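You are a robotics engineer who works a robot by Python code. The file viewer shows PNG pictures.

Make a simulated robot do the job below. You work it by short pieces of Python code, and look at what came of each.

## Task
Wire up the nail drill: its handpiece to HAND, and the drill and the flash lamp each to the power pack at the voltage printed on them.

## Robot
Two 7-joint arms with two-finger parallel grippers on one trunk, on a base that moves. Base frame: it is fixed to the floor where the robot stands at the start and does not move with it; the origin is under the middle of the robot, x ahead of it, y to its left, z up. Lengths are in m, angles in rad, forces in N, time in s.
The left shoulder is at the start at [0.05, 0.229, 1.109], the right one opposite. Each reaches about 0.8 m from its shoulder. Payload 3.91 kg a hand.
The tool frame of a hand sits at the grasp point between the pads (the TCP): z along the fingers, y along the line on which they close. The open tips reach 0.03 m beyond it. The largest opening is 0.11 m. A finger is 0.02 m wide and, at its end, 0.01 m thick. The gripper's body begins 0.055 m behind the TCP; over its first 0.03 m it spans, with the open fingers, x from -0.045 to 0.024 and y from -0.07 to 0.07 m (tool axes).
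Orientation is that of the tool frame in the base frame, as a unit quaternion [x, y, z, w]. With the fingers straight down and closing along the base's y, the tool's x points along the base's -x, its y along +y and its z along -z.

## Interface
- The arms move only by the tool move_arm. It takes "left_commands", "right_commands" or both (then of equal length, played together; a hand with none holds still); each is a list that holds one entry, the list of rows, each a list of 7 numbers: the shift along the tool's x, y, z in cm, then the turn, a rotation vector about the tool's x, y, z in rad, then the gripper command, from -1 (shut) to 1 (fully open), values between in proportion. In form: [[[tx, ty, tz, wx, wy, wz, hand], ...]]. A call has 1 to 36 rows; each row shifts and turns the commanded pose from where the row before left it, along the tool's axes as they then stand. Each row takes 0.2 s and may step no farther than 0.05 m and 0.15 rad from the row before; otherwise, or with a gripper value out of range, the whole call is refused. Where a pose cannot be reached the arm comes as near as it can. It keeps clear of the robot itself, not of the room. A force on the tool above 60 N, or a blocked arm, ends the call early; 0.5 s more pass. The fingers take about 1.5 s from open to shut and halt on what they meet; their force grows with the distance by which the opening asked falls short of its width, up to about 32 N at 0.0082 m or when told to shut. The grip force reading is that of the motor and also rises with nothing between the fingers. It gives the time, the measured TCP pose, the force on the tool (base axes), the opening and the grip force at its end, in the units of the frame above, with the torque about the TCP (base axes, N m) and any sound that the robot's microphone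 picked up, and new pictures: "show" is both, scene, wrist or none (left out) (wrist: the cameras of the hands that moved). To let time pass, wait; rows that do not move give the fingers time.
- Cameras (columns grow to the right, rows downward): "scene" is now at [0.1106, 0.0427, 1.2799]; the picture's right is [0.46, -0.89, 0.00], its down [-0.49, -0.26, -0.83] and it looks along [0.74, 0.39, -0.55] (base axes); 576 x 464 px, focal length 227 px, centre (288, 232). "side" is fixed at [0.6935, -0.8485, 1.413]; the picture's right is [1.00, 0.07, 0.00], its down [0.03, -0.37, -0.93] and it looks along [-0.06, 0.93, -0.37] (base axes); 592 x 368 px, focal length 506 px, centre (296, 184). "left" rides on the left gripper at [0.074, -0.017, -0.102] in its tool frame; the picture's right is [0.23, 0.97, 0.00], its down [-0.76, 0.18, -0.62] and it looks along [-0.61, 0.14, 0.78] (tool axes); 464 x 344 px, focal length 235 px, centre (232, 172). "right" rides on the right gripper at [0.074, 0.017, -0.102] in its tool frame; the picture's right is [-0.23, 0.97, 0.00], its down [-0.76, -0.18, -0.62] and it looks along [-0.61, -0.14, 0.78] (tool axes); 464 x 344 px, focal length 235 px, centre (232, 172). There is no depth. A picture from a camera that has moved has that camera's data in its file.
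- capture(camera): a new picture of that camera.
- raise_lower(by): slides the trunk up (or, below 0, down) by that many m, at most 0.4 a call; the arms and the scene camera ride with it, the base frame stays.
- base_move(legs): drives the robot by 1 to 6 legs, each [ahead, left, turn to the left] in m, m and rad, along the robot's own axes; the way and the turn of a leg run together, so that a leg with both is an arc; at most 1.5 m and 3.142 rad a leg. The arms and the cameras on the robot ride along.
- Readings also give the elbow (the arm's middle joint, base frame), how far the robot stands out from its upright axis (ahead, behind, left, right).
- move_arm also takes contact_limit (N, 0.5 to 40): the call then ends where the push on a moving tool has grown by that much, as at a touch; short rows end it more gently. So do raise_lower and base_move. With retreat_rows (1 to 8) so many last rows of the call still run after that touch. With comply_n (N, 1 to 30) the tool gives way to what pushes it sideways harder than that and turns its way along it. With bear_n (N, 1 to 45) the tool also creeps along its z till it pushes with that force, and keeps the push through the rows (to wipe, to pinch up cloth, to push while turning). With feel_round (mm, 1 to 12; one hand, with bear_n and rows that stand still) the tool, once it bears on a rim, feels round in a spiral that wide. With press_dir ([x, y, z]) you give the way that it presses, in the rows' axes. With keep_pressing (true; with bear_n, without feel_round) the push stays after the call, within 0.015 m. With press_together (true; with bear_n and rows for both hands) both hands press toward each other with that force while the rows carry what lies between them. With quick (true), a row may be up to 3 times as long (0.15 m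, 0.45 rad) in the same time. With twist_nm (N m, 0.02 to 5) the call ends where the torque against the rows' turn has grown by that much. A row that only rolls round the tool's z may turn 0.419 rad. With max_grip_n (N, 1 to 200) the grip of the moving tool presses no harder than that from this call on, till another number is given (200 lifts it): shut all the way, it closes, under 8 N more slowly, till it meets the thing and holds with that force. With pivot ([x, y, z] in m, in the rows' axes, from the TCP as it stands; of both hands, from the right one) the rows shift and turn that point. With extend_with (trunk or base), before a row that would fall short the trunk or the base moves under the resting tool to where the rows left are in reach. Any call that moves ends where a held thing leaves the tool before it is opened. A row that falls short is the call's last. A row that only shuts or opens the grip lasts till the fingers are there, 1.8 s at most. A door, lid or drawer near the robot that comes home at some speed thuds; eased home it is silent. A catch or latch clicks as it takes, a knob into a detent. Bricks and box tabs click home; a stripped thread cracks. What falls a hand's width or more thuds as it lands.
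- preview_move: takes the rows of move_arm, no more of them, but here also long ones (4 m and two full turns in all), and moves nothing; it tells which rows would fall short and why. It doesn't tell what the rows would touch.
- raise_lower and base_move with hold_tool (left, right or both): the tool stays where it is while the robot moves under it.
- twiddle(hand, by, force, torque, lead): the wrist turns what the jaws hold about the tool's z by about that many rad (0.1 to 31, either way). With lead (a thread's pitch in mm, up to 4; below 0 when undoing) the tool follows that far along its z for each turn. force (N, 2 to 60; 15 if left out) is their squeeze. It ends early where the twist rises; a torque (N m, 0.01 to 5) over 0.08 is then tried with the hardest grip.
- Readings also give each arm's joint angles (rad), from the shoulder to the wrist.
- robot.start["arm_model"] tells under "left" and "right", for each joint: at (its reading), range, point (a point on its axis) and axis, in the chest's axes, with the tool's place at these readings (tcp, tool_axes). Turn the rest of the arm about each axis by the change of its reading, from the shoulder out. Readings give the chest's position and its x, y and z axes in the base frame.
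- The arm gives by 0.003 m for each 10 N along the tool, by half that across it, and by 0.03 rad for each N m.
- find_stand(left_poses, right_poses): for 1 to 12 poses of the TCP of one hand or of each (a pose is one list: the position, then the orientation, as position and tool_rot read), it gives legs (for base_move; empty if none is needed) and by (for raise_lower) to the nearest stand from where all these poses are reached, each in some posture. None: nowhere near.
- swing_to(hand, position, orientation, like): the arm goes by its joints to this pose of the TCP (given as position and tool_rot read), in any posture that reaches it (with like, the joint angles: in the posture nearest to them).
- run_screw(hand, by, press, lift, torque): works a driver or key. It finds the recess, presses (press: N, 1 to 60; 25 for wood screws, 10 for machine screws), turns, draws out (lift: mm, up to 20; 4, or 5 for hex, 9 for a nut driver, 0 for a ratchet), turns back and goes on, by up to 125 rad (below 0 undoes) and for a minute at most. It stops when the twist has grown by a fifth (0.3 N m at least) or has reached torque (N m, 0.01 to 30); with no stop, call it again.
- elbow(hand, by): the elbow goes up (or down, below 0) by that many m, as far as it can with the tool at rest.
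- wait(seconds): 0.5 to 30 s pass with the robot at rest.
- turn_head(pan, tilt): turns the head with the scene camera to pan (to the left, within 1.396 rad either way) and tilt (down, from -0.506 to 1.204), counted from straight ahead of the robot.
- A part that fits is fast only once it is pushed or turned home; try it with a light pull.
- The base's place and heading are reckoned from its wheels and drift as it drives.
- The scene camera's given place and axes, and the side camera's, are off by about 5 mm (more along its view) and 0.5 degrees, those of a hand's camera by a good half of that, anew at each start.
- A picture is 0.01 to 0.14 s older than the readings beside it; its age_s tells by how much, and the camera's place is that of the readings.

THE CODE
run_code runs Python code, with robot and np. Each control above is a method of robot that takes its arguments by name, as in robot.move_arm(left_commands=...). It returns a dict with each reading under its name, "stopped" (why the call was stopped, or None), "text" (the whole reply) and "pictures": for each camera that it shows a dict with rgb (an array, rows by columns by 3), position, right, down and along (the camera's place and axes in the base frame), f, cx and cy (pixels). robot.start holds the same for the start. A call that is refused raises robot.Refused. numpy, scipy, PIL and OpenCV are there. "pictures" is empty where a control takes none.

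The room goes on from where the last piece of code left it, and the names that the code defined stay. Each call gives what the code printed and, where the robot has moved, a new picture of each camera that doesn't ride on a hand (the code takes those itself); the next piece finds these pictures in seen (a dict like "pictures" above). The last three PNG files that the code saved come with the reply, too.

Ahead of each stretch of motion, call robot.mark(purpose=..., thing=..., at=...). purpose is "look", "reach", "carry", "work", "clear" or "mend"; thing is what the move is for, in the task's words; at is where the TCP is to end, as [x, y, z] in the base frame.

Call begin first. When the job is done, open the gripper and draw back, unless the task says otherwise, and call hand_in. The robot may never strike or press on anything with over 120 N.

Request:
begin()

```text
The code runs in /workdir/runs/start0.
time_s: 0.0
left_position: [0.3215, 0.3855, 1.101]
left_tool_rot: [0.0, 1.0, 0.0, 0.0]
left_contact_force: [-0.8, -0.5, -0.1]
left_wrist_torque: [0.02, 0.02, 0.0]
left_gripper_width: 0.1099
left_finger_force: 0.0
left_joint angles: [0.115, 1.967, 0.264, 2.002, 2.096, -1.728, 0.504]
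left_elbow: [0.0555, 0.5128, 1.2347]
right_position: [0.2822, 0.0565, 1.0684]
right_tool_rot: [0.0, 1.0, 0.0, 0.0]
right_contact_force: [0.2, 0.0, -0.5]
right_wrist_torque: [0.02, 0.01, 0.01]
right_gripper_width: 0.1101
right_finger_force: 0.1
right_joint angles: [1.772, 0.049, -1.246, 1.859, 1.866, -1.826, 1.881]
right_elbow: [0.353, -0.2243, 1.1743]
trunk travel left (down, up): [-0.329, 0.174]
robot x, y, heading: [-0.0016, 0.0026, -0.005]
stands out: [0.416, 0.295, 0.585, 0.295]
chest position: [-0.0005, -0.0013, 1.1093]
chest axes: [[1.0, 0.0, 0.0], [0.0, 1.0, 0.0], [0.0, 0.0, 1.0]]
head pan, tilt: [0.483, 0.585]
at 0 s; pictures: scene, side
```

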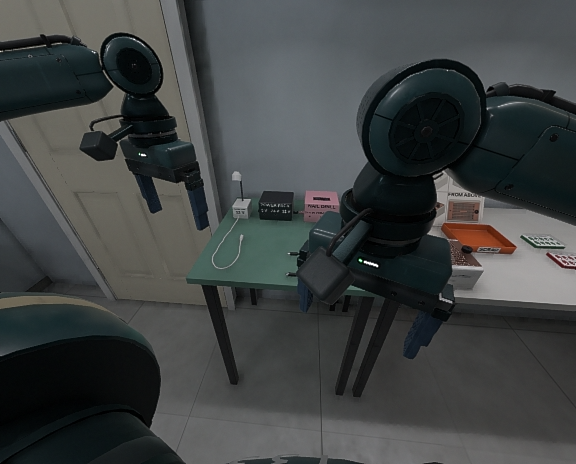

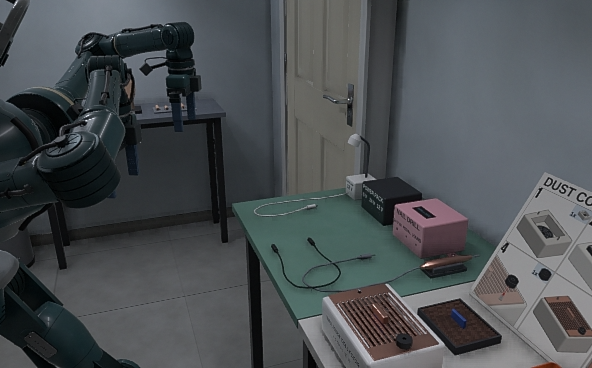

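```python
from PIL import Image
import cv2, json
print(robot.start.keys())
print(robot.start['arm_model'])
def save(p,name,crop=None,s=3):
    im=Image.fromarray(np.asarray(p['rgb']).astype(np.uint8))
    if crop: im=im.crop(crop)
    im=im.resize((int(im.width*s),int(im.height*s)),Image.BICUBIC); im.save(name)
P=robot.start['pictures']
for k,p in P.items(): print(k,{a:b for a,b in p.items() if a!='rgb'})
save(P['scene'],'a.png',(170,150,390,320),5)
save(P['side'],'b.png',(220,110,510,330),4)
r=robot.capture(camera='right'); print(r.keys()); print(r['text'])
save(r['pictures']['right'],'c.png',None,2)
```

```text
dict_keys(['stopped', 'text', 'time_s', 'left_position', 'left_tool_rot', 'left_contact_force', 'left_wrist_torque', 'left_gripper_width', 'left_finger_force', 'left_joint angles', 'left_elbow', 'right_position', 'right_tool_rot', 'right_contact_force', 'right_wrist_torque', 'right_gripper_width', 'right_finger_force', 'right_joint angles', 'right_elbow', 'trunk travel left (down, up)', 'robot x, y, heading', 'stands out', 'chest position', 'chest axes', 'head pan, tilt', 'pictures', 'arm_model'])
{'left': {'at': [0.11449, 1.96786, 0.26372, 2.00154, 2.09562, -1.7284, 0.5037], 'range': [[-1.15192, 2.96706], [-0.40143, 2.56563], [-2.56563, 2.56563], [0.03491, 2.51327], [-2.86234, 2.86234], [-2.00713, 2.00713], [-3.00197, 3.00197]], 'point': [[0.05, 0.1646, 0.0], [0.05, 0.229, 0.0], [0.0459, 0.3148, 0.0357], [0.0549, 0.5129, 0.1261], [0.1449, 0.483, 0.151], [0.3214, 0.3858, 0.183], [0.3214, 0.3858, 0.128]], 'axis': [[0.0, -1.0, 0.0], [0.9934, 0.0, 0.1143], [0.0442, -0.9222, -0.3841], [0.3607, 0.3733, -0.8547], [-0.865, 0.4767, -0.1569], [-0.4827, -0.8758, 0.0001], [0.0001, 0.0, 1.0]], 'slides': [False, False, False, False, False, False, False], 'tcp': [0.3214, 0.3858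, -0.007], 'tool_axes': [[-1.0, -0.0001, 0.0001], [-0.0001, 1.0, 0.0], [-0.0001, 0.0, -1.0]]}, 'right': {'at': [1.77081, 0.04817, -1.24582, 1.85895, 1.86628, -1.82579, 1.88234], 'range': [[-1.15192, 2.96706], [-0.40143, 2.56563], [-2.56563, 2.56563], [0.03491, 2.51327], [-2.86234, 2.86234], [-2.00713, 2.00713], [-3.00197, 3.00197]], 'point': [[0.05, -0.1646, 0.0], [0.05, -0.229, 0.0], [0.141, -0.2335, 0.0185], [0.3531, -0.225, 0.0679], [0.3433, -0.1321, 0.0978], [0.283, 0.0558, 0.1493], [0.283, 0.0558, 0.0943]], 'axis': [[0.0, -1.0, 0.0], [0.1986, 0.0, -0.9801], [0.9789, -0.0482, 0.1984], [-0.2033, -0.3188, 0.9257], [-0.296, 0.9213, 0.2523], [0.9521, 0.3059, 0.0], [0.0, 0.0001, -1.0]], 'slides': [False, False, False, False, False, False, False], 'tcp': [0.2829, 0.0558, -0.0407], 'tool_axes': [[-1.0, 0.0006, 0.0], [0.0006, 1.0, 0.0001], [0.0, 0.0001, -1.0]]}}
scene {'position': array([0.1106, 0.0427, 1.2799]), 'right': array([ 0.4649, -0.8854,  0.    ]), 'down': array([-0.4886, -0.2566, -0.8339]), 'along': array([ 0.7383,  0.3877, -0.5519]), 'f': 226.9, 'cx': 288.0, 'cy': 232.0, 'age_s': 0.075}
right {'position': array([0.2086, 0.0723, 1.1702]), 'right': array([ 2.291e-01,  9.734e-01, -8.000e-04]), 'down': array([ 0.7605, -0.1785,  0.6243]), 'along': array([ 0.6076, -0.1436, -0.7812]), 'f': 235.4, 'cx': 232.0, 'cy': 172.0, 'age_s': 0.072}
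left {'position': array([0.2475, 0.3693, 1.2026]), 'right': array([-0.228 ,  0.9736, -0.0017]), 'down': array([0.7603, 0.1792, 0.6244]), 'along': array([ 0.6083,  0.141 , -0.781 ]), 'f': 235.4, 'cx': 232.0, 'cy': 172.0, 'age_s': 0.064}
side {'position': array([ 0.6935, -0.8485,  1.413 ]), 'right': array([0.9976, 0.0688, 0.    ]), 'down': array([ 0.0257, -0.3724, -0.9277]), 'along': array([-0.0639,  0.9255, -0.3733]), 'f': 505.5, 'cx': 296.0, 'cy': 184.0, 'age_s': 0.093}
dict_keys(['stopped', 'text', 'taken', 'pictures'])
taken
at 0 s; pictures: a.png, b.png, c.png
```

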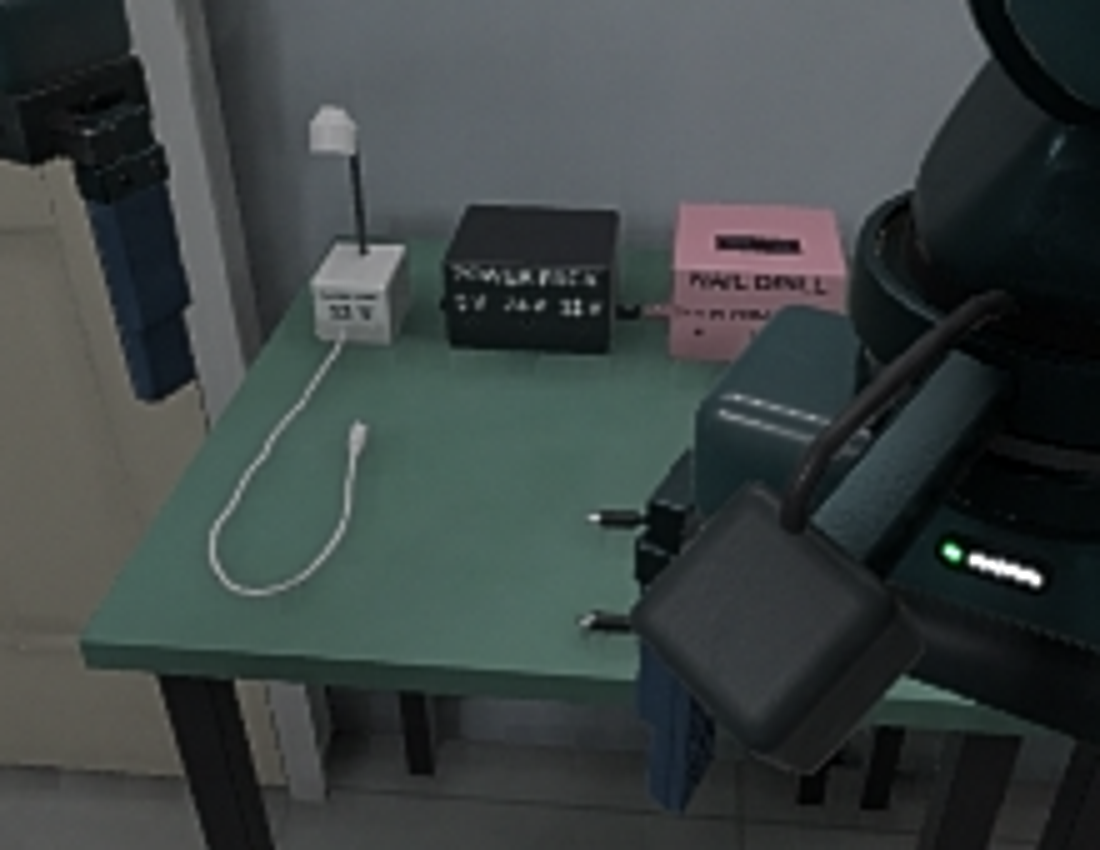

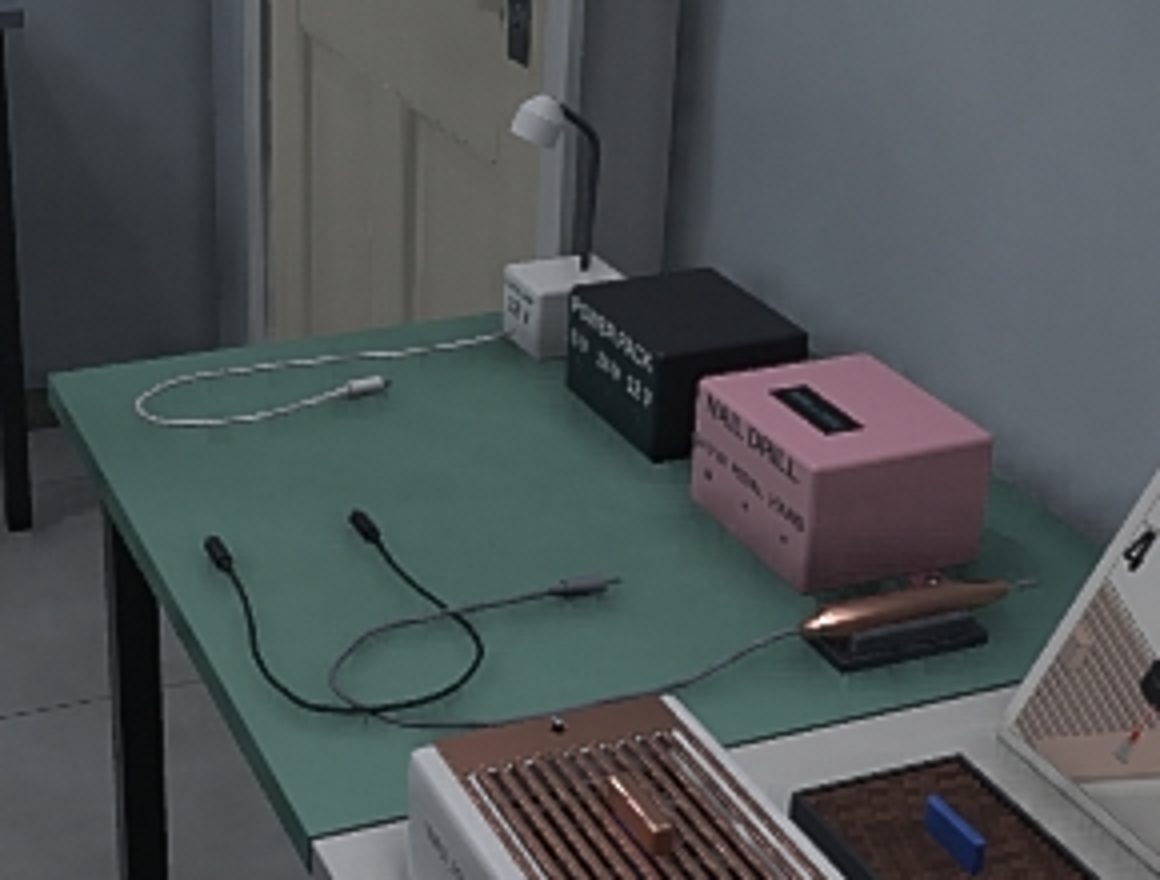

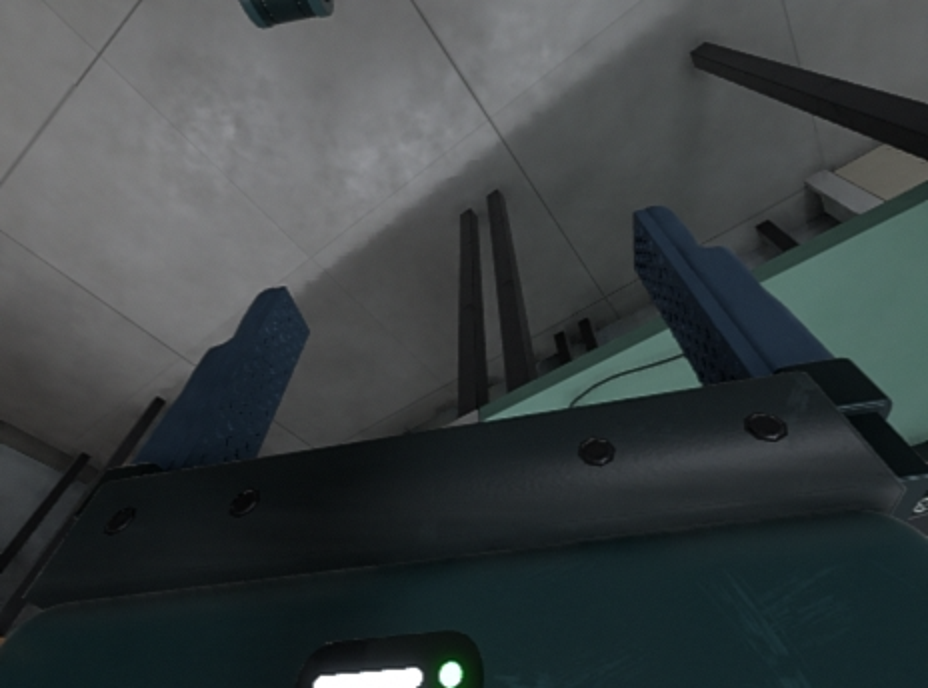

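```python
from scipy.spatial.transform import Rotation as Rot
np.set_printoptions(precision=4,suppress=True)
def ray(p,u,v):
    d=p['along']+p['right']*(u-p['cx'])/p['f']+p['down']*(v-p['cy'])/p['f']
    return np.array(p['position']),d/np.linalg.norm(d)
def tri(*obs):
    A=np.zeros((3,3));b=np.zeros(3);R=[]
    for p,u,v in obs:
        o,d=ray(p,u,v);M=np.eye(3)-np.outer(d,d);A+=M;b+=M@o;R.append((o,M))
    x=np.linalg.solve(A,b)
    return x,[round(float(np.linalg.norm(M@(x-o))),4) for o,M in R]
def onz(p,u,v,z):
    o,d=ray(p,u,v);return o+d*(z-o[2])/d[2]
def proj(p,x):
    d=np.array(x)-p['position'];w=d@p['along']
    return np.array([p['cx']+p['f']*(d@p['right'])/w,p['cy']+p['f']*(d@p['down'])/w])
S0,D0=P['scene'],P['side']
sc=lambda u,v:(S0,170+u/5,150+v/5)
sd=lambda u,v:(D0,220+u/4,110+v/4)
pts={'table NL':((85,640),(50,376)),'pp TFL':((445,262),(570,287)),'pp TFR':((612,266),(660,357)),'pp BFR':((608,352),(657,461)),'pp BFL':((449,346),(568,386)),
'pp TBL':((468,206),(710,268)),'pp TBR':((618,210),(808,333)),
'dr TFL':((675,270),(698,380)),'dr BFL':((670,357),(693,500)),'dr TFR':((845,275),(815,470)),'dr TBL':((680,205),(862,354)),'dr TBR':((833,209),(991,434)),
'white plug':((357,437),(366,386)),'blk1':((622,519),(364,526)),'blk2':((612,622),(218,553)),'lamp head':((332,130),(538,122)),'lamp BFR':((390,343),(537,358))}
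for k,(a,b) in pts.items(): print(k,*tri(sc(*a),sd(*b)))
```

```text
table NL [0.4052 0.5412 0.7841] [0.0028, 0.0028]
pp TFL [0.7933 0.5337 0.8702] [0.0022, 0.0022]
pp TFR [0.847  0.4089 0.8711] [0.0028, 0.0028]
pp BFR [0.8503 0.4137 0.7896] [0.0013, 0.0013]
pp BFL [0.7962 0.5384 0.7887] [0.0021, 0.0021]
pp TBL [0.8997 0.5803 0.8695] [0.0017, 0.0017]
pp TBR [0.9521 0.4562 0.8706] [0.0016, 0.0016]
dr TFL [0.8661 0.3627 0.8729] [0.0, 0.0]
dr BFL [0.8701 0.3648 0.7867] [0.0023, 0.0023]
dr TFR [0.9212 0.2398 0.8721] [0.0005, 0.0005]
dr TBL [0.9792 0.4085 0.8755] [0.0008, 0.0008]
dr TBR [1.0335 0.2858 0.8766] [0.0001, 0.0001]
white plug [0.6461 0.5206 0.7922] [0.0022, 0.0022]
blk1 [0.6533 0.3029 0.7915] [0.0013, 0.0013]
blk2 [0.5633 0.265  0.7896] [0.0015, 0.0015]
lamp head [0.7689 0.6125 0.9732] [0.0041, 0.0041]
lamp BFR [0.7747 0.5843 0.7906] [0.0019, 0.0019]
at 0 s; pictures: none, as the robot has not moved
```

```python
TH=0.41
U=np.array([np.cos(TH),np.sin(TH),0]);V=np.array([-np.sin(TH),np.cos(TH),0]);Z=np.array([0,0,1.])
RT=np.c_[U,V,Z]
T=lambda x: RT.T@np.array(x)
B=lambda *x: RT@np.array(x[0] if len(x)==1 else x,float)
def avg(cam,n=8):
    ps=[robot.capture(camera=cam)['pictures'][cam] for i in range(n)]
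    p=dict(ps[-1]);p['rgb']=np.mean([q['rgb'].astype(float) for q in ps],0);p['std']=np.std([q['rgb'].astype(float) for q in ps],0).mean()
    return p
def warp(p,X):
    d=X-p['position'];w=d@p['along']
    mx=(p['cx']+p['f']*(d@p['right'])/w-0.5).astype(np.float32);my=(p['cy']+p['f']*(d@p['down'])/w-0.5).astype(np.float32)
    mx[w<0]=-9
    return np.clip(cv2.remap(np.asarray(p['rgb'],np.float32),mx,my,cv2.INTER_CUBIC),0,255)
def top(p,name,z,ur,vr,res,step=0.05,gain=1.3,gam=1):
    us=np.arange(ur[1],ur[0],-res);vs=np.arange(vr[1],vr[0],-res)
    X=us[:,None,None]*U+vs[None,:,None]*V+z*Z
    im=np.clip(255*(warp(p,X)/255)**gam*gain,0,255).astype(np.uint8)
    for u in np.arange(np.ceil(ur[0]/step)*step,ur[1],step):
        r=int(round((ur[1]-u)/res));cv2.putText(im,'%.3f'%u,(2,r+4),0,0.4,(255,255,0),1)
        for v in np.arange(np.ceil(vr[0]/step)*step,vr[1],step):
            c=int(round((vr[1]-v)/res));cv2.drawMarker(im,(c,r),(255,255,0),0,5,1)
    for v in np.arange(np.ceil(vr[0]/step)*step,vr[1],step):
        c=int(round((vr[1]-v)/res));cv2.putText(im,'%.3f'%v,(c-20,12),0,0.4,(255,255,0),1)
    if name: Image.fromarray(im).save(name)
    return im
D=avg('side');print(D['std'])
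top(D,'a.png',0.79,(0.55,1.1),(-0.4,0.4),0.0007)
save(D,'b.png',(335,165,445,265),10)
```

```text
0.690117789909103
at 0 s; pictures: a.png, b.png
```

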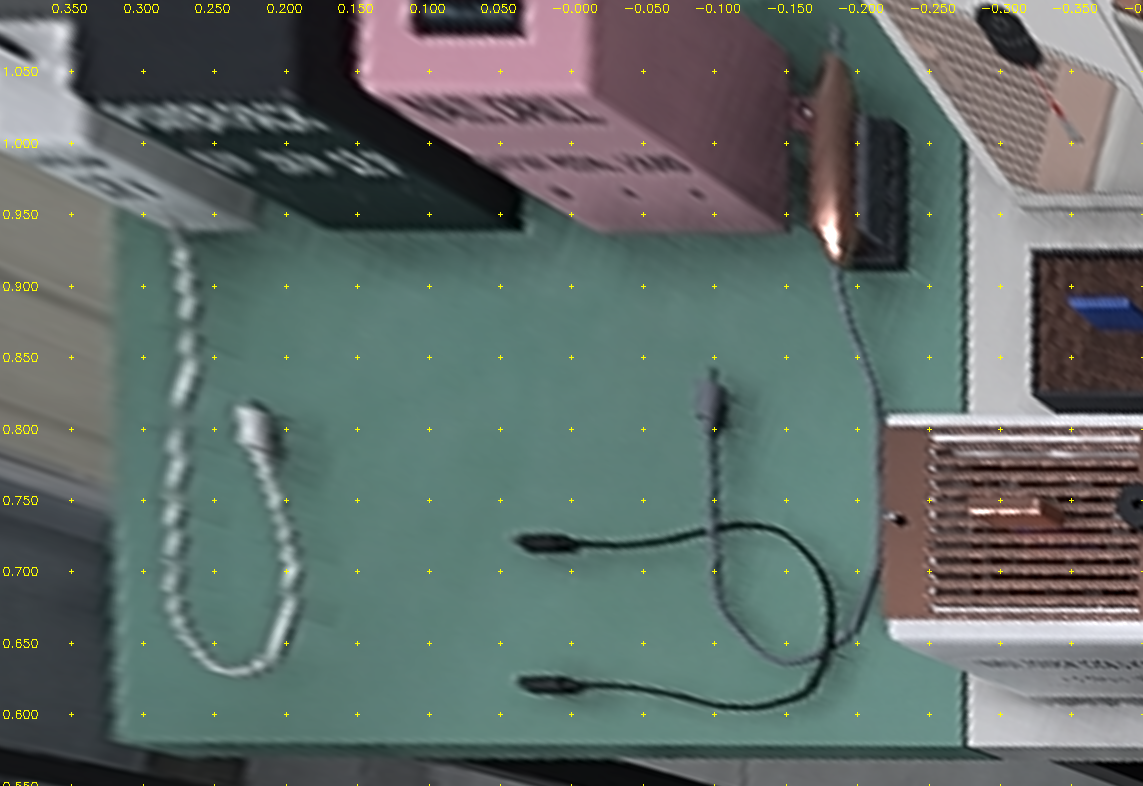

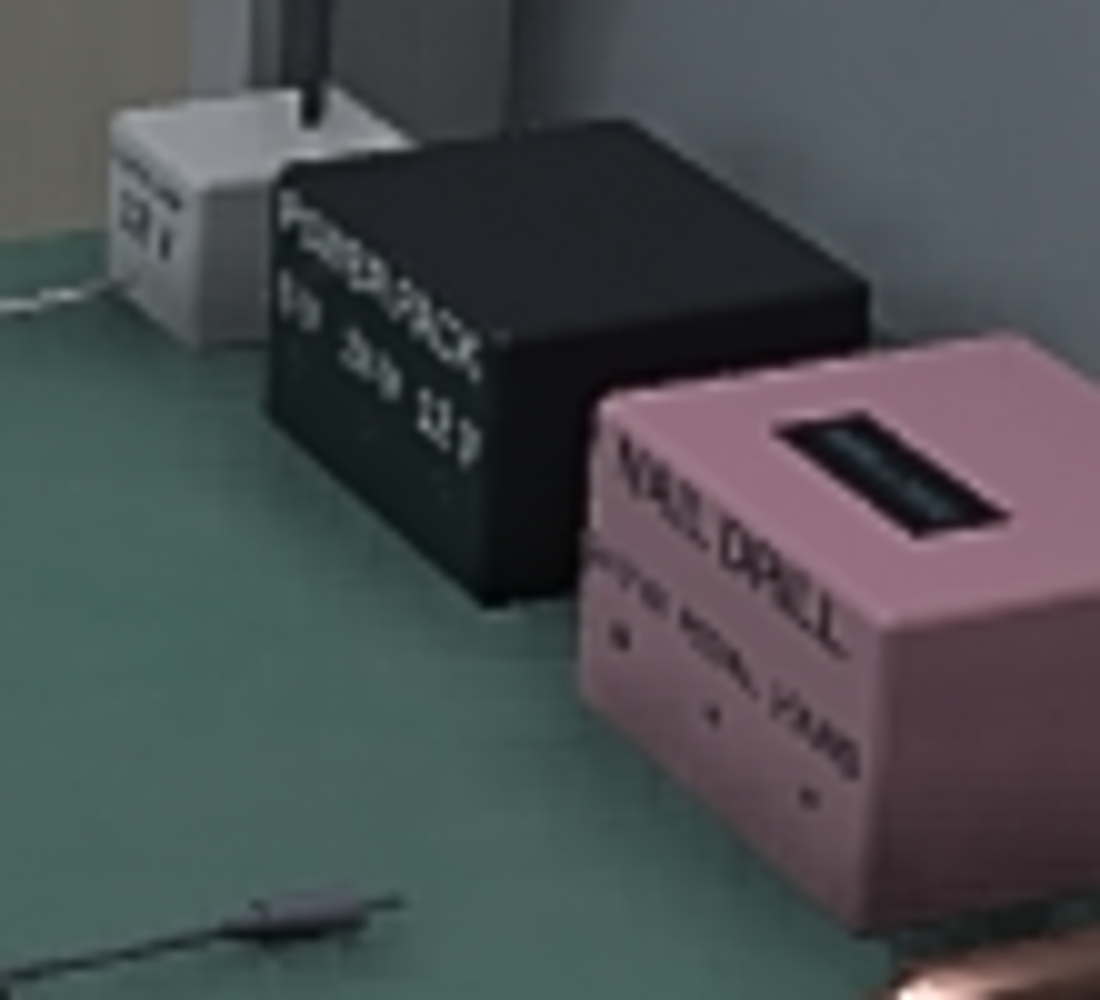

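```python
def Rdown(yaw):  # fingers down, plug direction (-x tool) at yaw from the table's u axis
    return Rot.from_euler('z',TH+yaw)*Rot.from_quat([0,1,0,0])
def pose(u,v,z,yaw): return list(B(u,v,z))+list(Rdown(yaw).as_quat())
rp=[pose(.815,-.098,.815,0),pose(.92,-.125,.838,0),pose(.72,.012,.815,np.pi/2),pose(.92,-.037,.838,0)]
lp=[pose(.62,.012,.815,np.pi/2),pose(.92,.103,.838,0),pose(.8,.22,.815,.25),pose(.92,.058,.838,0)]
r=robot.find_stand(left_poses=lp,right_poses=rp);print(r)
# table legs
for px in [(235,384),(339,394),(357,397)]: print(T(onz(S0,*px,0)))
save(D,'a.png',(0,0,330,368),3)
```

```text
{'stopped': None, 'text': 'legs: [[0.3, 0.225, 0.0], [0.0, 0.0, 0.262]]\nby: 0.0', 'legs': [[0.3, 0.225, 0.0], [0.0, 0.0, 0.262]], 'by': 0.0, 'pictures': {}}
[0.6322 0.3029 0.    ]
[ 0.6263 -0.219   0.    ]
[ 0.6198 -0.3049  0.    ]
at 0 s; pictures: scene, side, a.png
```

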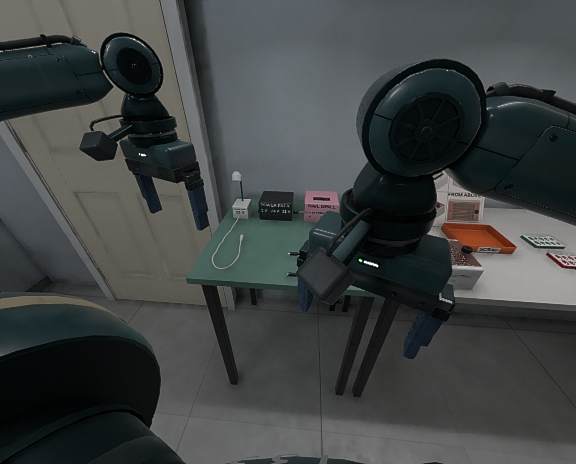

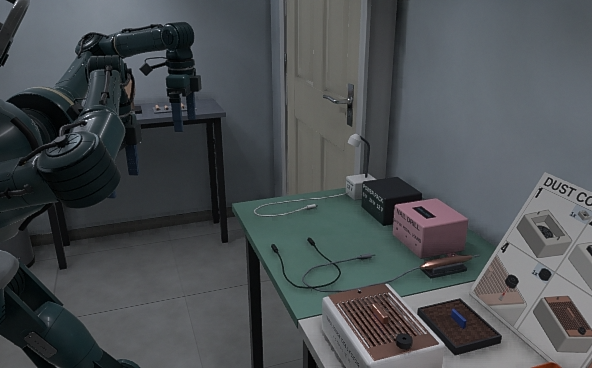

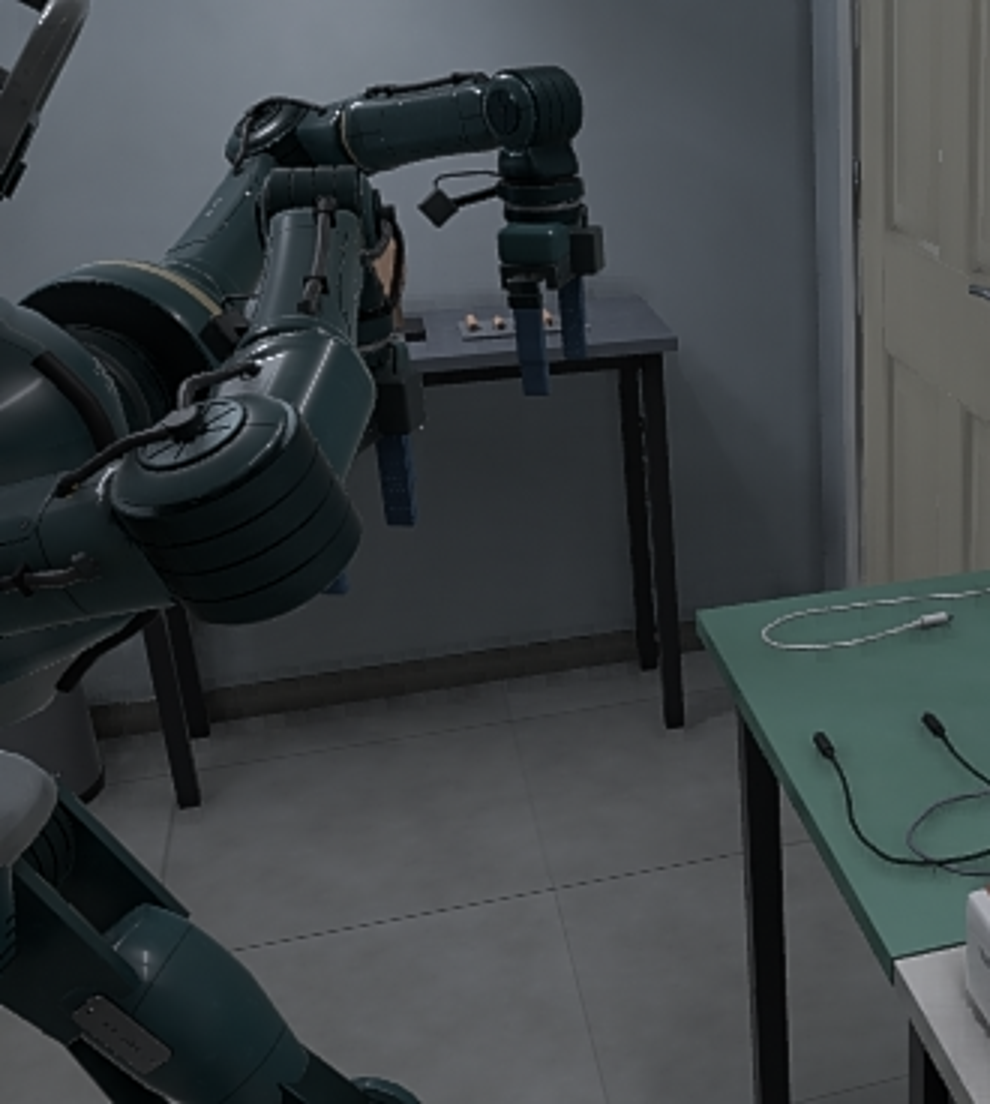

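```python
robot.mark(purpose="look",thing="table with the nail drill",at=robot.start['right_position'])
r=robot.turn_head(pan=0.0,tilt=0.85);print(r['text'])
p=r['pictures']['scene'];q=dict(p);q['rgb']=255*(p['rgb']/255)**0.6
save(q,'a.png',None,2)
```

```text
time_s: 1.3
left_position: [0.3215, 0.3855, 1.101]
left_tool_rot: [0.0, 1.0, 0.0, 0.0]
left_contact_force: [0.1, -0.5, -0.4]
left_wrist_torque: [0.03, 0.0, 0.01]
left_gripper_width: 0.1099
left_finger_force: 0.1
left_joint angles: [0.115, 1.967, 0.264, 2.002, 2.096, -1.728, 0.504]
left_elbow: [0.0555, 0.5128, 1.2347]
right_position: [0.2822, 0.0565, 1.0684]
right_tool_rot: [0.0, 1.0, 0.0, 0.0]
right_contact_force: [-0.6, 0.3, -0.5]
right_wrist_torque: [-0.02, 0.01, -0.05]
right_gripper_width: 0.1101
right_finger_force: 0.1
right_joint angles: [1.772, 0.049, -1.246, 1.859, 1.866, -1.826, 1.881]
right_elbow: [0.353, -0.2243, 1.1743]
trunk travel left (down, up): [-0.329, 0.174]
robot x, y, heading: [-0.0016, 0.0026, -0.005]
stands out: [0.416, 0.295, 0.585, 0.295]
chest position: [-0.0005, -0.0013, 1.1093]
chest axes: [[1.0, 0.0, 0.0], [0.0, 1.0, 0.0], [0.0, 0.0, 1.0]]
head pan, tilt: [0.0, 0.85]
at 1 s; pictures: scene, side, a.png
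```

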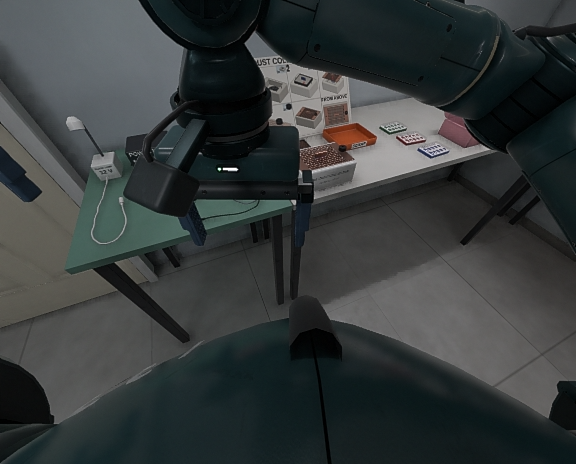

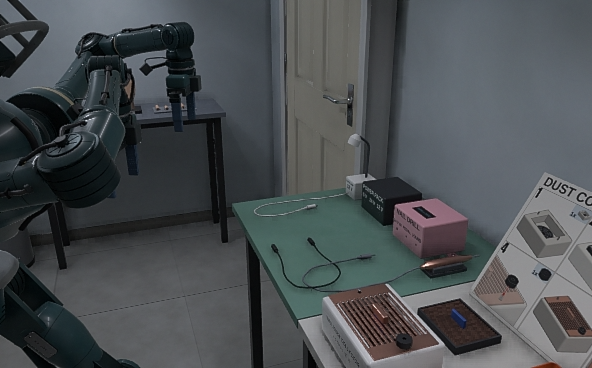

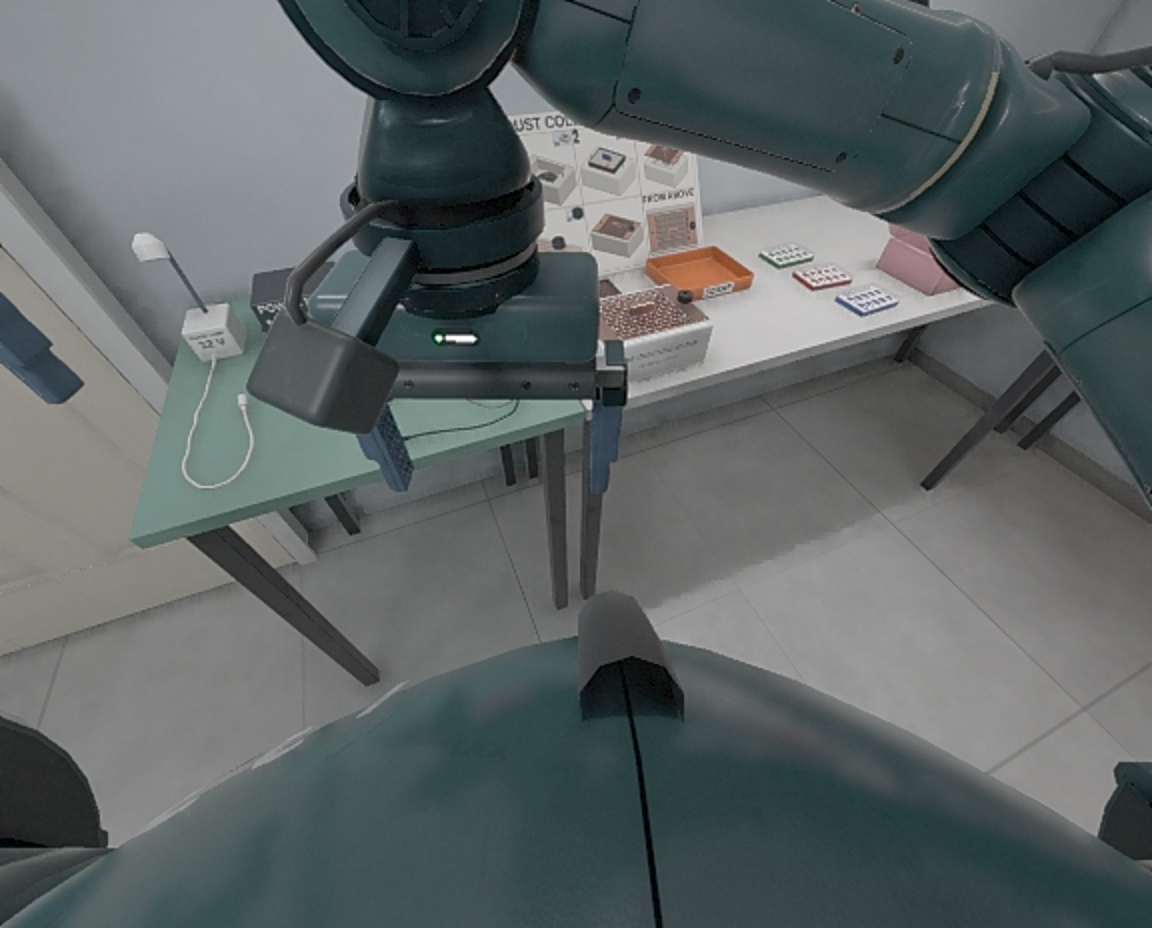

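```python
S1=r['pictures']['scene']
x0,y0,h0=r['robot x, y, heading']
tgt=B(0.365,0.03,0)[:2];th=0.408-h0
d=Rot.from_euler('z',-h0).apply([tgt[0]-x0,tgt[1]-y0,0])[:2]
M=np.array([[np.sin(th),-(1-np.cos(th))],[1-np.cos(th),np.sin(th)]])/th
al=np.linalg.solve(M,d);print(tgt,al,th)
robot.mark(purpose="reach",thing="handpiece plug",at=list(B(.815,-.098,.815)))
r=robot.base_move(legs=[[float(al[0]),float(al[1]),float(th)]]);print(r['text'])
last=r
print(T(r['right_position']),T(r['left_position']))
R1=avg('right',4);L1=avg('left',4)
save(R1,'a.png',None,2);save(L1,'b.png',None,2)
```

```text
[0.3228 0.173 ] [0.3544 0.1028] 0.413
time_s: 3.8
left_position: [0.4588, 0.6519, 1.1038]
left_tool_rot: [-0.206, 0.979, 0.0, 0.0]
left_contact_force: [-0.1, 0.3, -0.1]
left_wrist_torque: [0.04, 0.02, 0.0]
left_gripper_width: 0.1099
left_finger_force: 0.0
left_joint angles: [0.115, 1.967, 0.264, 2.002, 2.096, -1.728, 0.504]
left_elbow: [0.1643, 0.6602, 1.2349]
right_position: [0.5559, 0.3338, 1.0693]
right_tool_rot: [-0.205, 0.979, 0.0, 0.0]
right_contact_force: [-0.3, 0.4, -0.5]
right_wrist_torque: [0.01, -0.04, 0.0]
right_gripper_width: 0.1101
right_finger_force: 0.1
right_joint angles: [1.772, 0.047, -1.246, 1.859, 1.866, -1.826, 1.881]
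right_elbow: [0.7343, 0.1032, 1.1759]
trunk travel left (down, up): [-0.329, 0.174]
robot x, y, heading: [0.3179, 0.1687, 0.414]
stands out: [0.415, 0.295, 0.584, 0.295]
chest position: [0.3199, 0.169, 1.1105]
chest axes: [[0.9156, 0.402, 0.0004], [-0.402, 0.9156, 0.0003], [-0.0003, -0.0005, 1.0]]
head pan, tilt: [-0.002, 0.85]
[0.6429 0.0845 1.0693] [0.6806 0.415  1.1038]
at 4 s; pictures: scene, side, a.png, b.png
```

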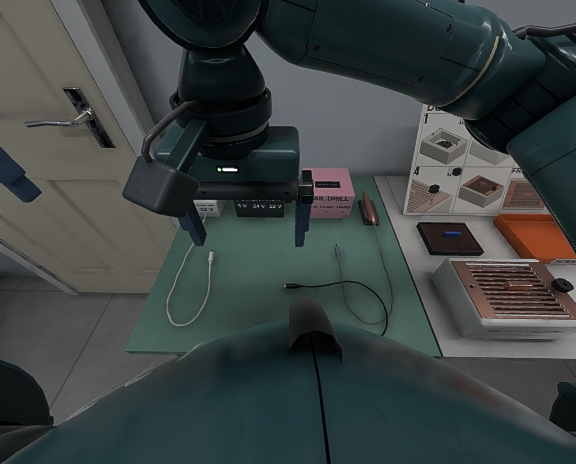

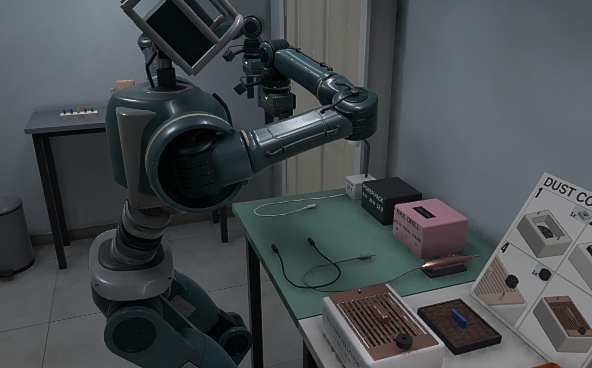

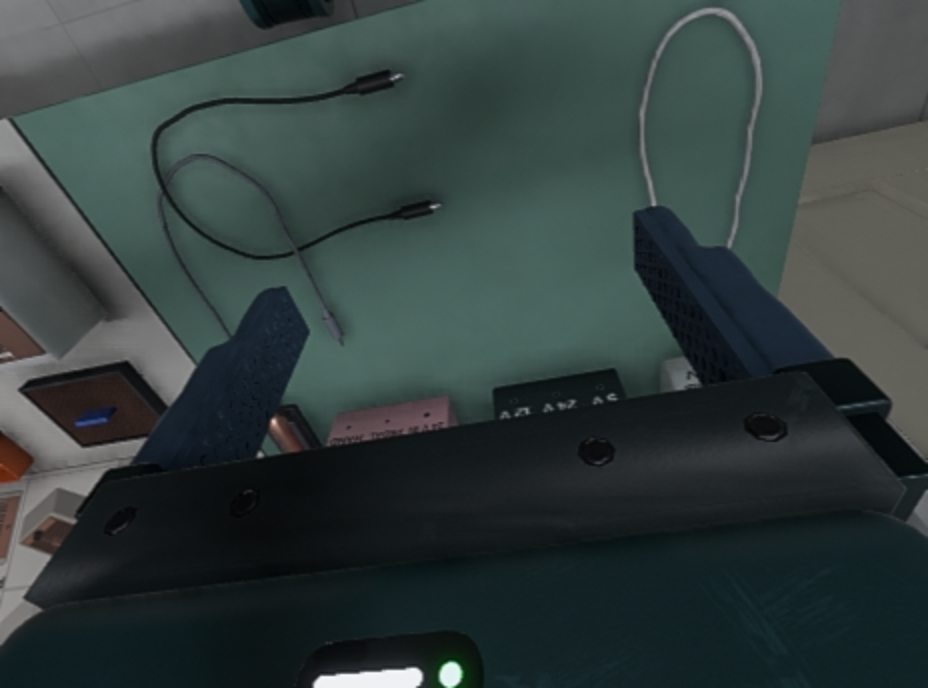

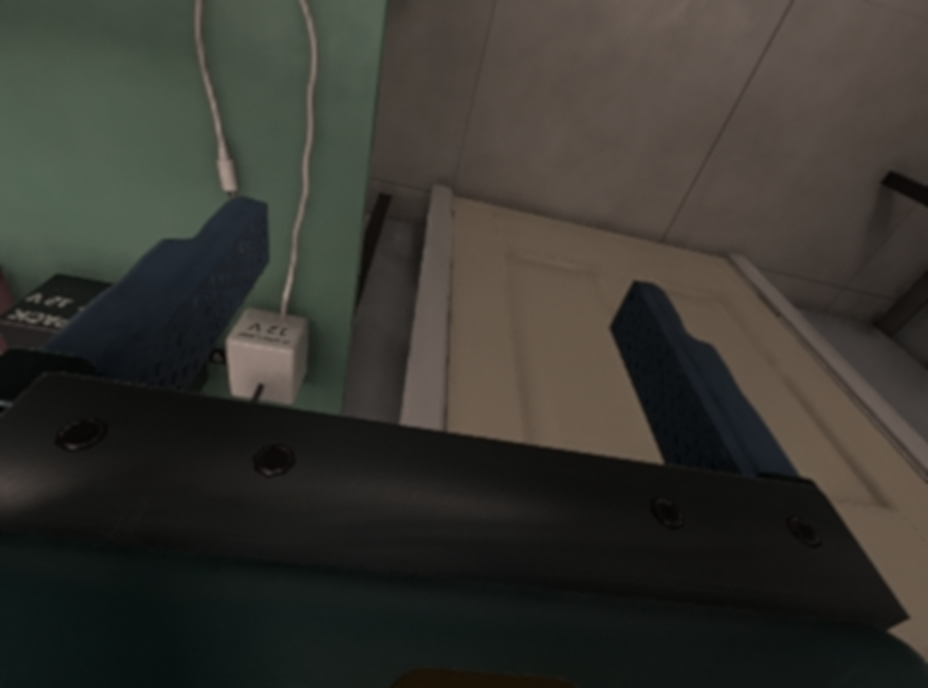

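```python
def zoom(p,name,c,half=30,s=14,gam=0.7,gain=1.0,marks=(),hy=None):
    hy=hy or half
    x0=int(round(c[0]-half));y0=int(round(c[1]-hy))
    im=np.clip(255*gain*(np.asarray(p['rgb'],float)/255)**gam,0,255).astype(np.uint8)
    im=Image.fromarray(im).crop((x0,y0,x0+2*half,y0+2*hy)).resize((2*half*s,2*hy*s),Image.BICUBIC)
    im=np.array(im)
    st=10 if half>20 else 5
    for x in range(int(np.ceil(x0/st))*st,x0+2*half,st):
        cv2.line(im,((x-x0)*s,0),((x-x0)*s,8),(255,255,0));cv2.putText(im,str(x),((x-x0)*s-12,20),0,0.4,(255,255,0))
    for y in range(int(np.ceil(y0/st))*st,y0+2*hy,st):
        cv2.line(im,(0,(y-y0)*s),(8,(y-y0)*s),(255,255,0));cv2.putText(im,str(y),(10,(y-y0)*s+4),0,0.4,(255,255,0))
    for m in marks: cv2.drawMarker(im,(int(round((m[0]-x0)*s)),int(round((m[1]-y0)*s))),(255,0,0),0,7,1)
    if name: Image.fromarray(im).save(name); print(name,'origin',x0,y0,'scale',s)
    return im
S2=avg('scene',6)
zoom(R1,'a.png',(238,190),85,7,hy=45)
zoom(R1,'b.png',(150,85),80,7,hy=58)
zoom(S2,'c.png',(290,240),100,6,hy=65)
```

```text
a.png origin 153 145 scale 7
b.png origin 70 27 scale 7
c.png origin 190 175 scale 6
at 4 s; pictures: a.png, b.png, c.png
```

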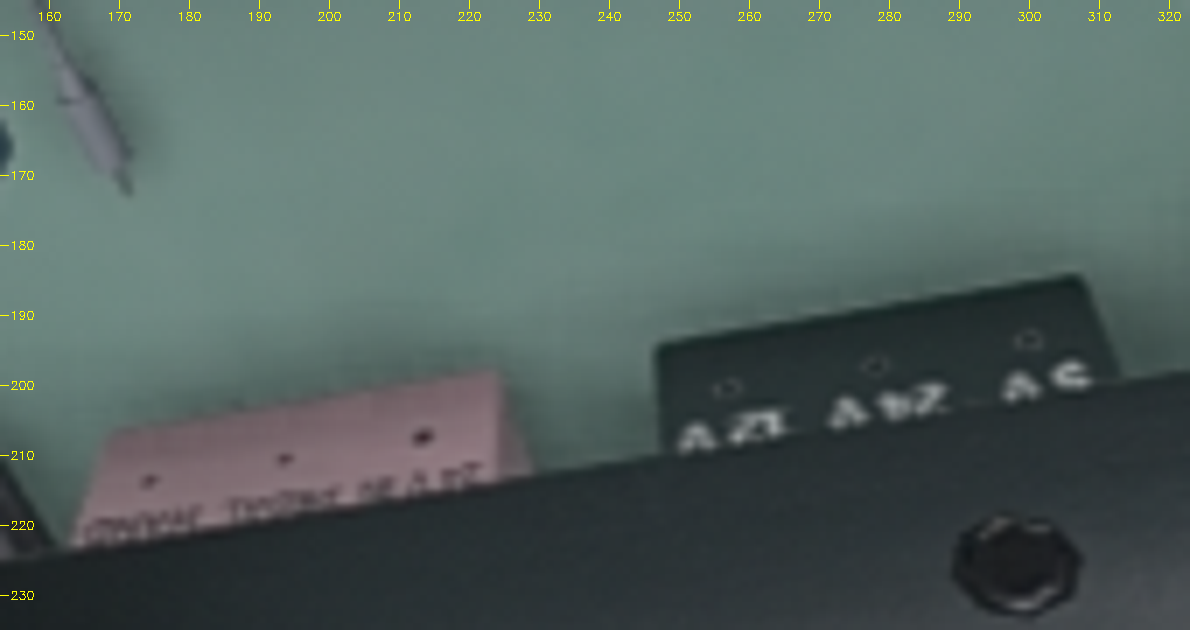

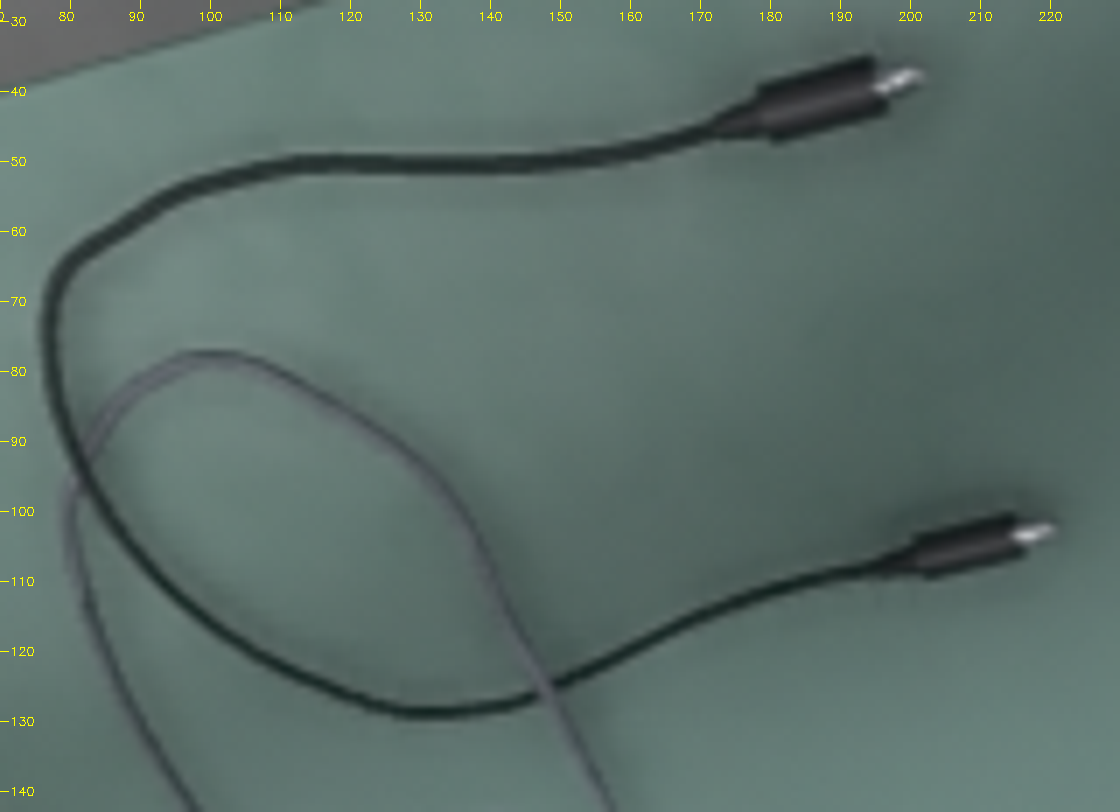

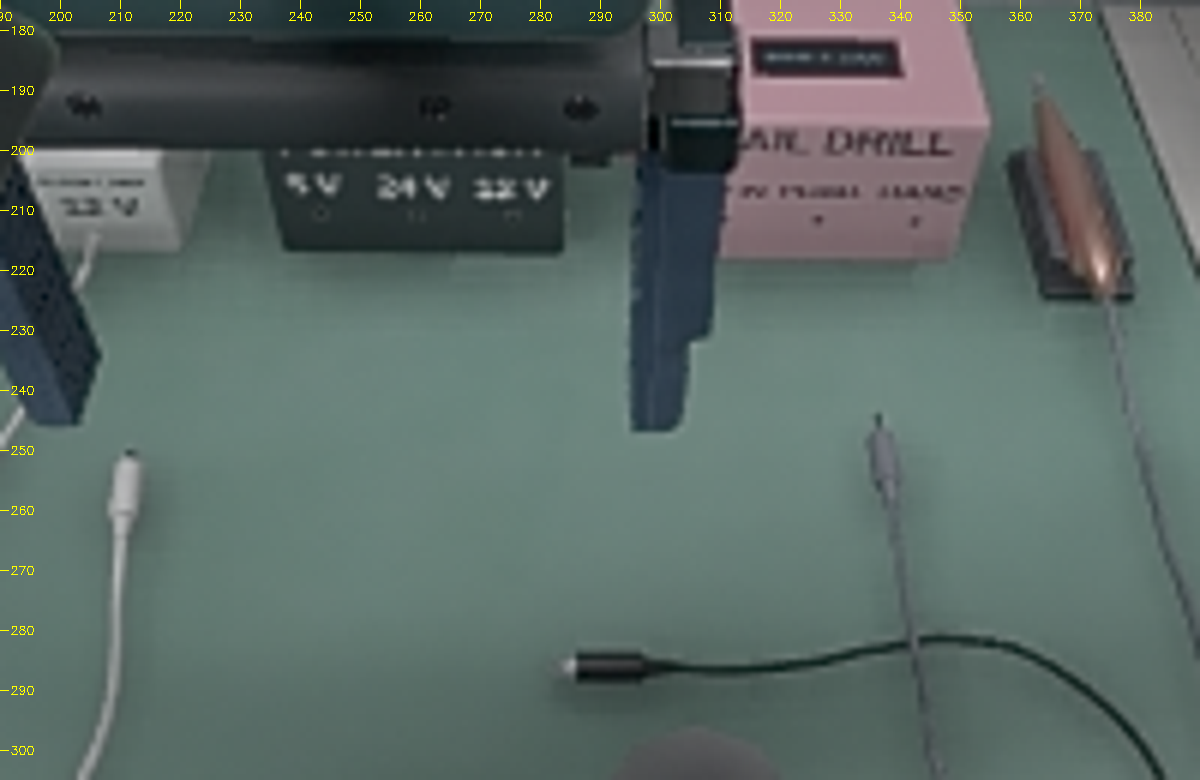

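```python
def cur(h,r=None):
    r=r or last
    return np.array(r[h+'_position']),Rot.from_quat(r[h+'_tool_rot'])
G=lambda w: float(np.clip(w/0.055-1,-1,1))
grip={'left':1.0,'right':1.0}
def mkrows(h,way,Rt=None,g=None,n=None,speed=0.2,wspeed=0.55,start=None,ease=True,rspan=(0,1),gspan=(0,1)):
    # way: list of base-frame points: Bezier control points after the start
    p0,R0=start or cur(h);Rt=R0 if Rt is None else Rt
    C=np.array([p0]+[np.array(w) for w in way])
    def bez(t):
        Q=C.copy()
        while len(Q)>1: Q=Q[:-1]*(1-t)+Q[1:]*t
        return Q[0]
    pts=np.array([bez(t) for t in np.linspace(0,1,200)]);L=np.r_[0,np.cumsum(np.linalg.norm(np.diff(pts,axis=0),axis=1)+1e-12)]
    rv=(R0.inv()*Rt).as_rotvec()
    if n is None: n=int(max(2,np.ceil(max(L[-1]/speed,np.linalg.norm(rv)/wspeed/(rspan[1]-rspan[0]))/0.2)))
    g0=grip[h];g=g0 if g is None else g
    rows=[];pp,Rp=p0,R0
    for i in range(1,n+1):
        t=i/n;s=t-0.25*np.sin(2*np.pi*t)/(2*np.pi) if ease else t
        pi=np.array([np.interp(s*L[-1],L,pts[:,k]) for k in range(3)])
        Ri=R0*Rot.from_rotvec(rv*np.clip((s-rspan[0])/(rspan[1]-rspan[0]),0,1))
        gi=g0+(g-g0)*np.clip((t-gspan[0])/(gspan[1]-gspan[0]),0,1)
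        rows.append([float(a) for a in list(Rp.inv().apply(pi-pp)*100)+list((Rp.inv()*Ri).as_rotvec())+[gi]]);pp,Rp=pi,Ri
    return rows
def ypr(R): return (Rot.from_euler('z',-TH)*R*Rot.from_quat([0,1,0,0]).inv()).as_euler('ZYX')
def rep(h,r=None):
    r=r or last;p,R=cur(h,r)
    print(h,'t',r['time_s'],'uvz',T(p),'ypr',ypr(R),'F',T(r[h+'_contact_force']).round(1),'M',T(r[h+'_wrist_torque']).round(2),'w',r[h+'_gripper_width'],'gf',r[h+'_finger_force'],'stop',r['stopped'],'q',r[h+'_joint angles'],'chest z',r['chest position'][2])
    ex=[l for l in r['text'].split('\n') if not l.startswith(('left_','right_','time_s','trunk travel','robot x','stands out','chest','head pan'))]
    if ex: print('  >>',ex)
def run(h,rows,**kw):
    global last
    last=robot.move_arm(**{h+'_commands':[rows]},**kw);grip[h]=rows[-1][6];rep(h);return last
def prev(h,rows): print(robot.preview_move(**{h+'_commands':[rows]})['text'])
rows=mkrows('right',[B(.80,-.098,1.03),B(.815,-.098,.935)],Rdown(0),G(0.04),speed=0.18)
prev('right',rows)
robot.mark(purpose="reach",thing="handpiece plug",at=list(B(.815,-.098,.815)))
run('right',rows)
R2=avg('right',4);st2=last
save(R2,'a.png',None,2)
zoom(R2,'b.png',(270,178),75,8,hy=40)
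zoom(R2,'c.png',proj(R2,B(.82,-.098,.79)),30,14)
```

```text
every row is in reach
right t 6.3 uvz [ 0.8161 -0.0966  0.9356] ypr [ 0.0028  0.0047 -0.0031] F [ 0.1 -0.7  0. ] M [-0.    0.02  0.02] w 0.0397 gf 0.0 stop None q [1.583, 0.614, -1.545, 1.768, 1.588, -1.607, 1.155] chest z 1.1118
  >> ["right joints allow a turn about the tool's z of: [1.745, -4.014]"]
b.png origin 195 138 scale 8
c.png origin 200 54 scale 14
at 6 s; pictures: scene, side, a.png, b.png, c.png
```

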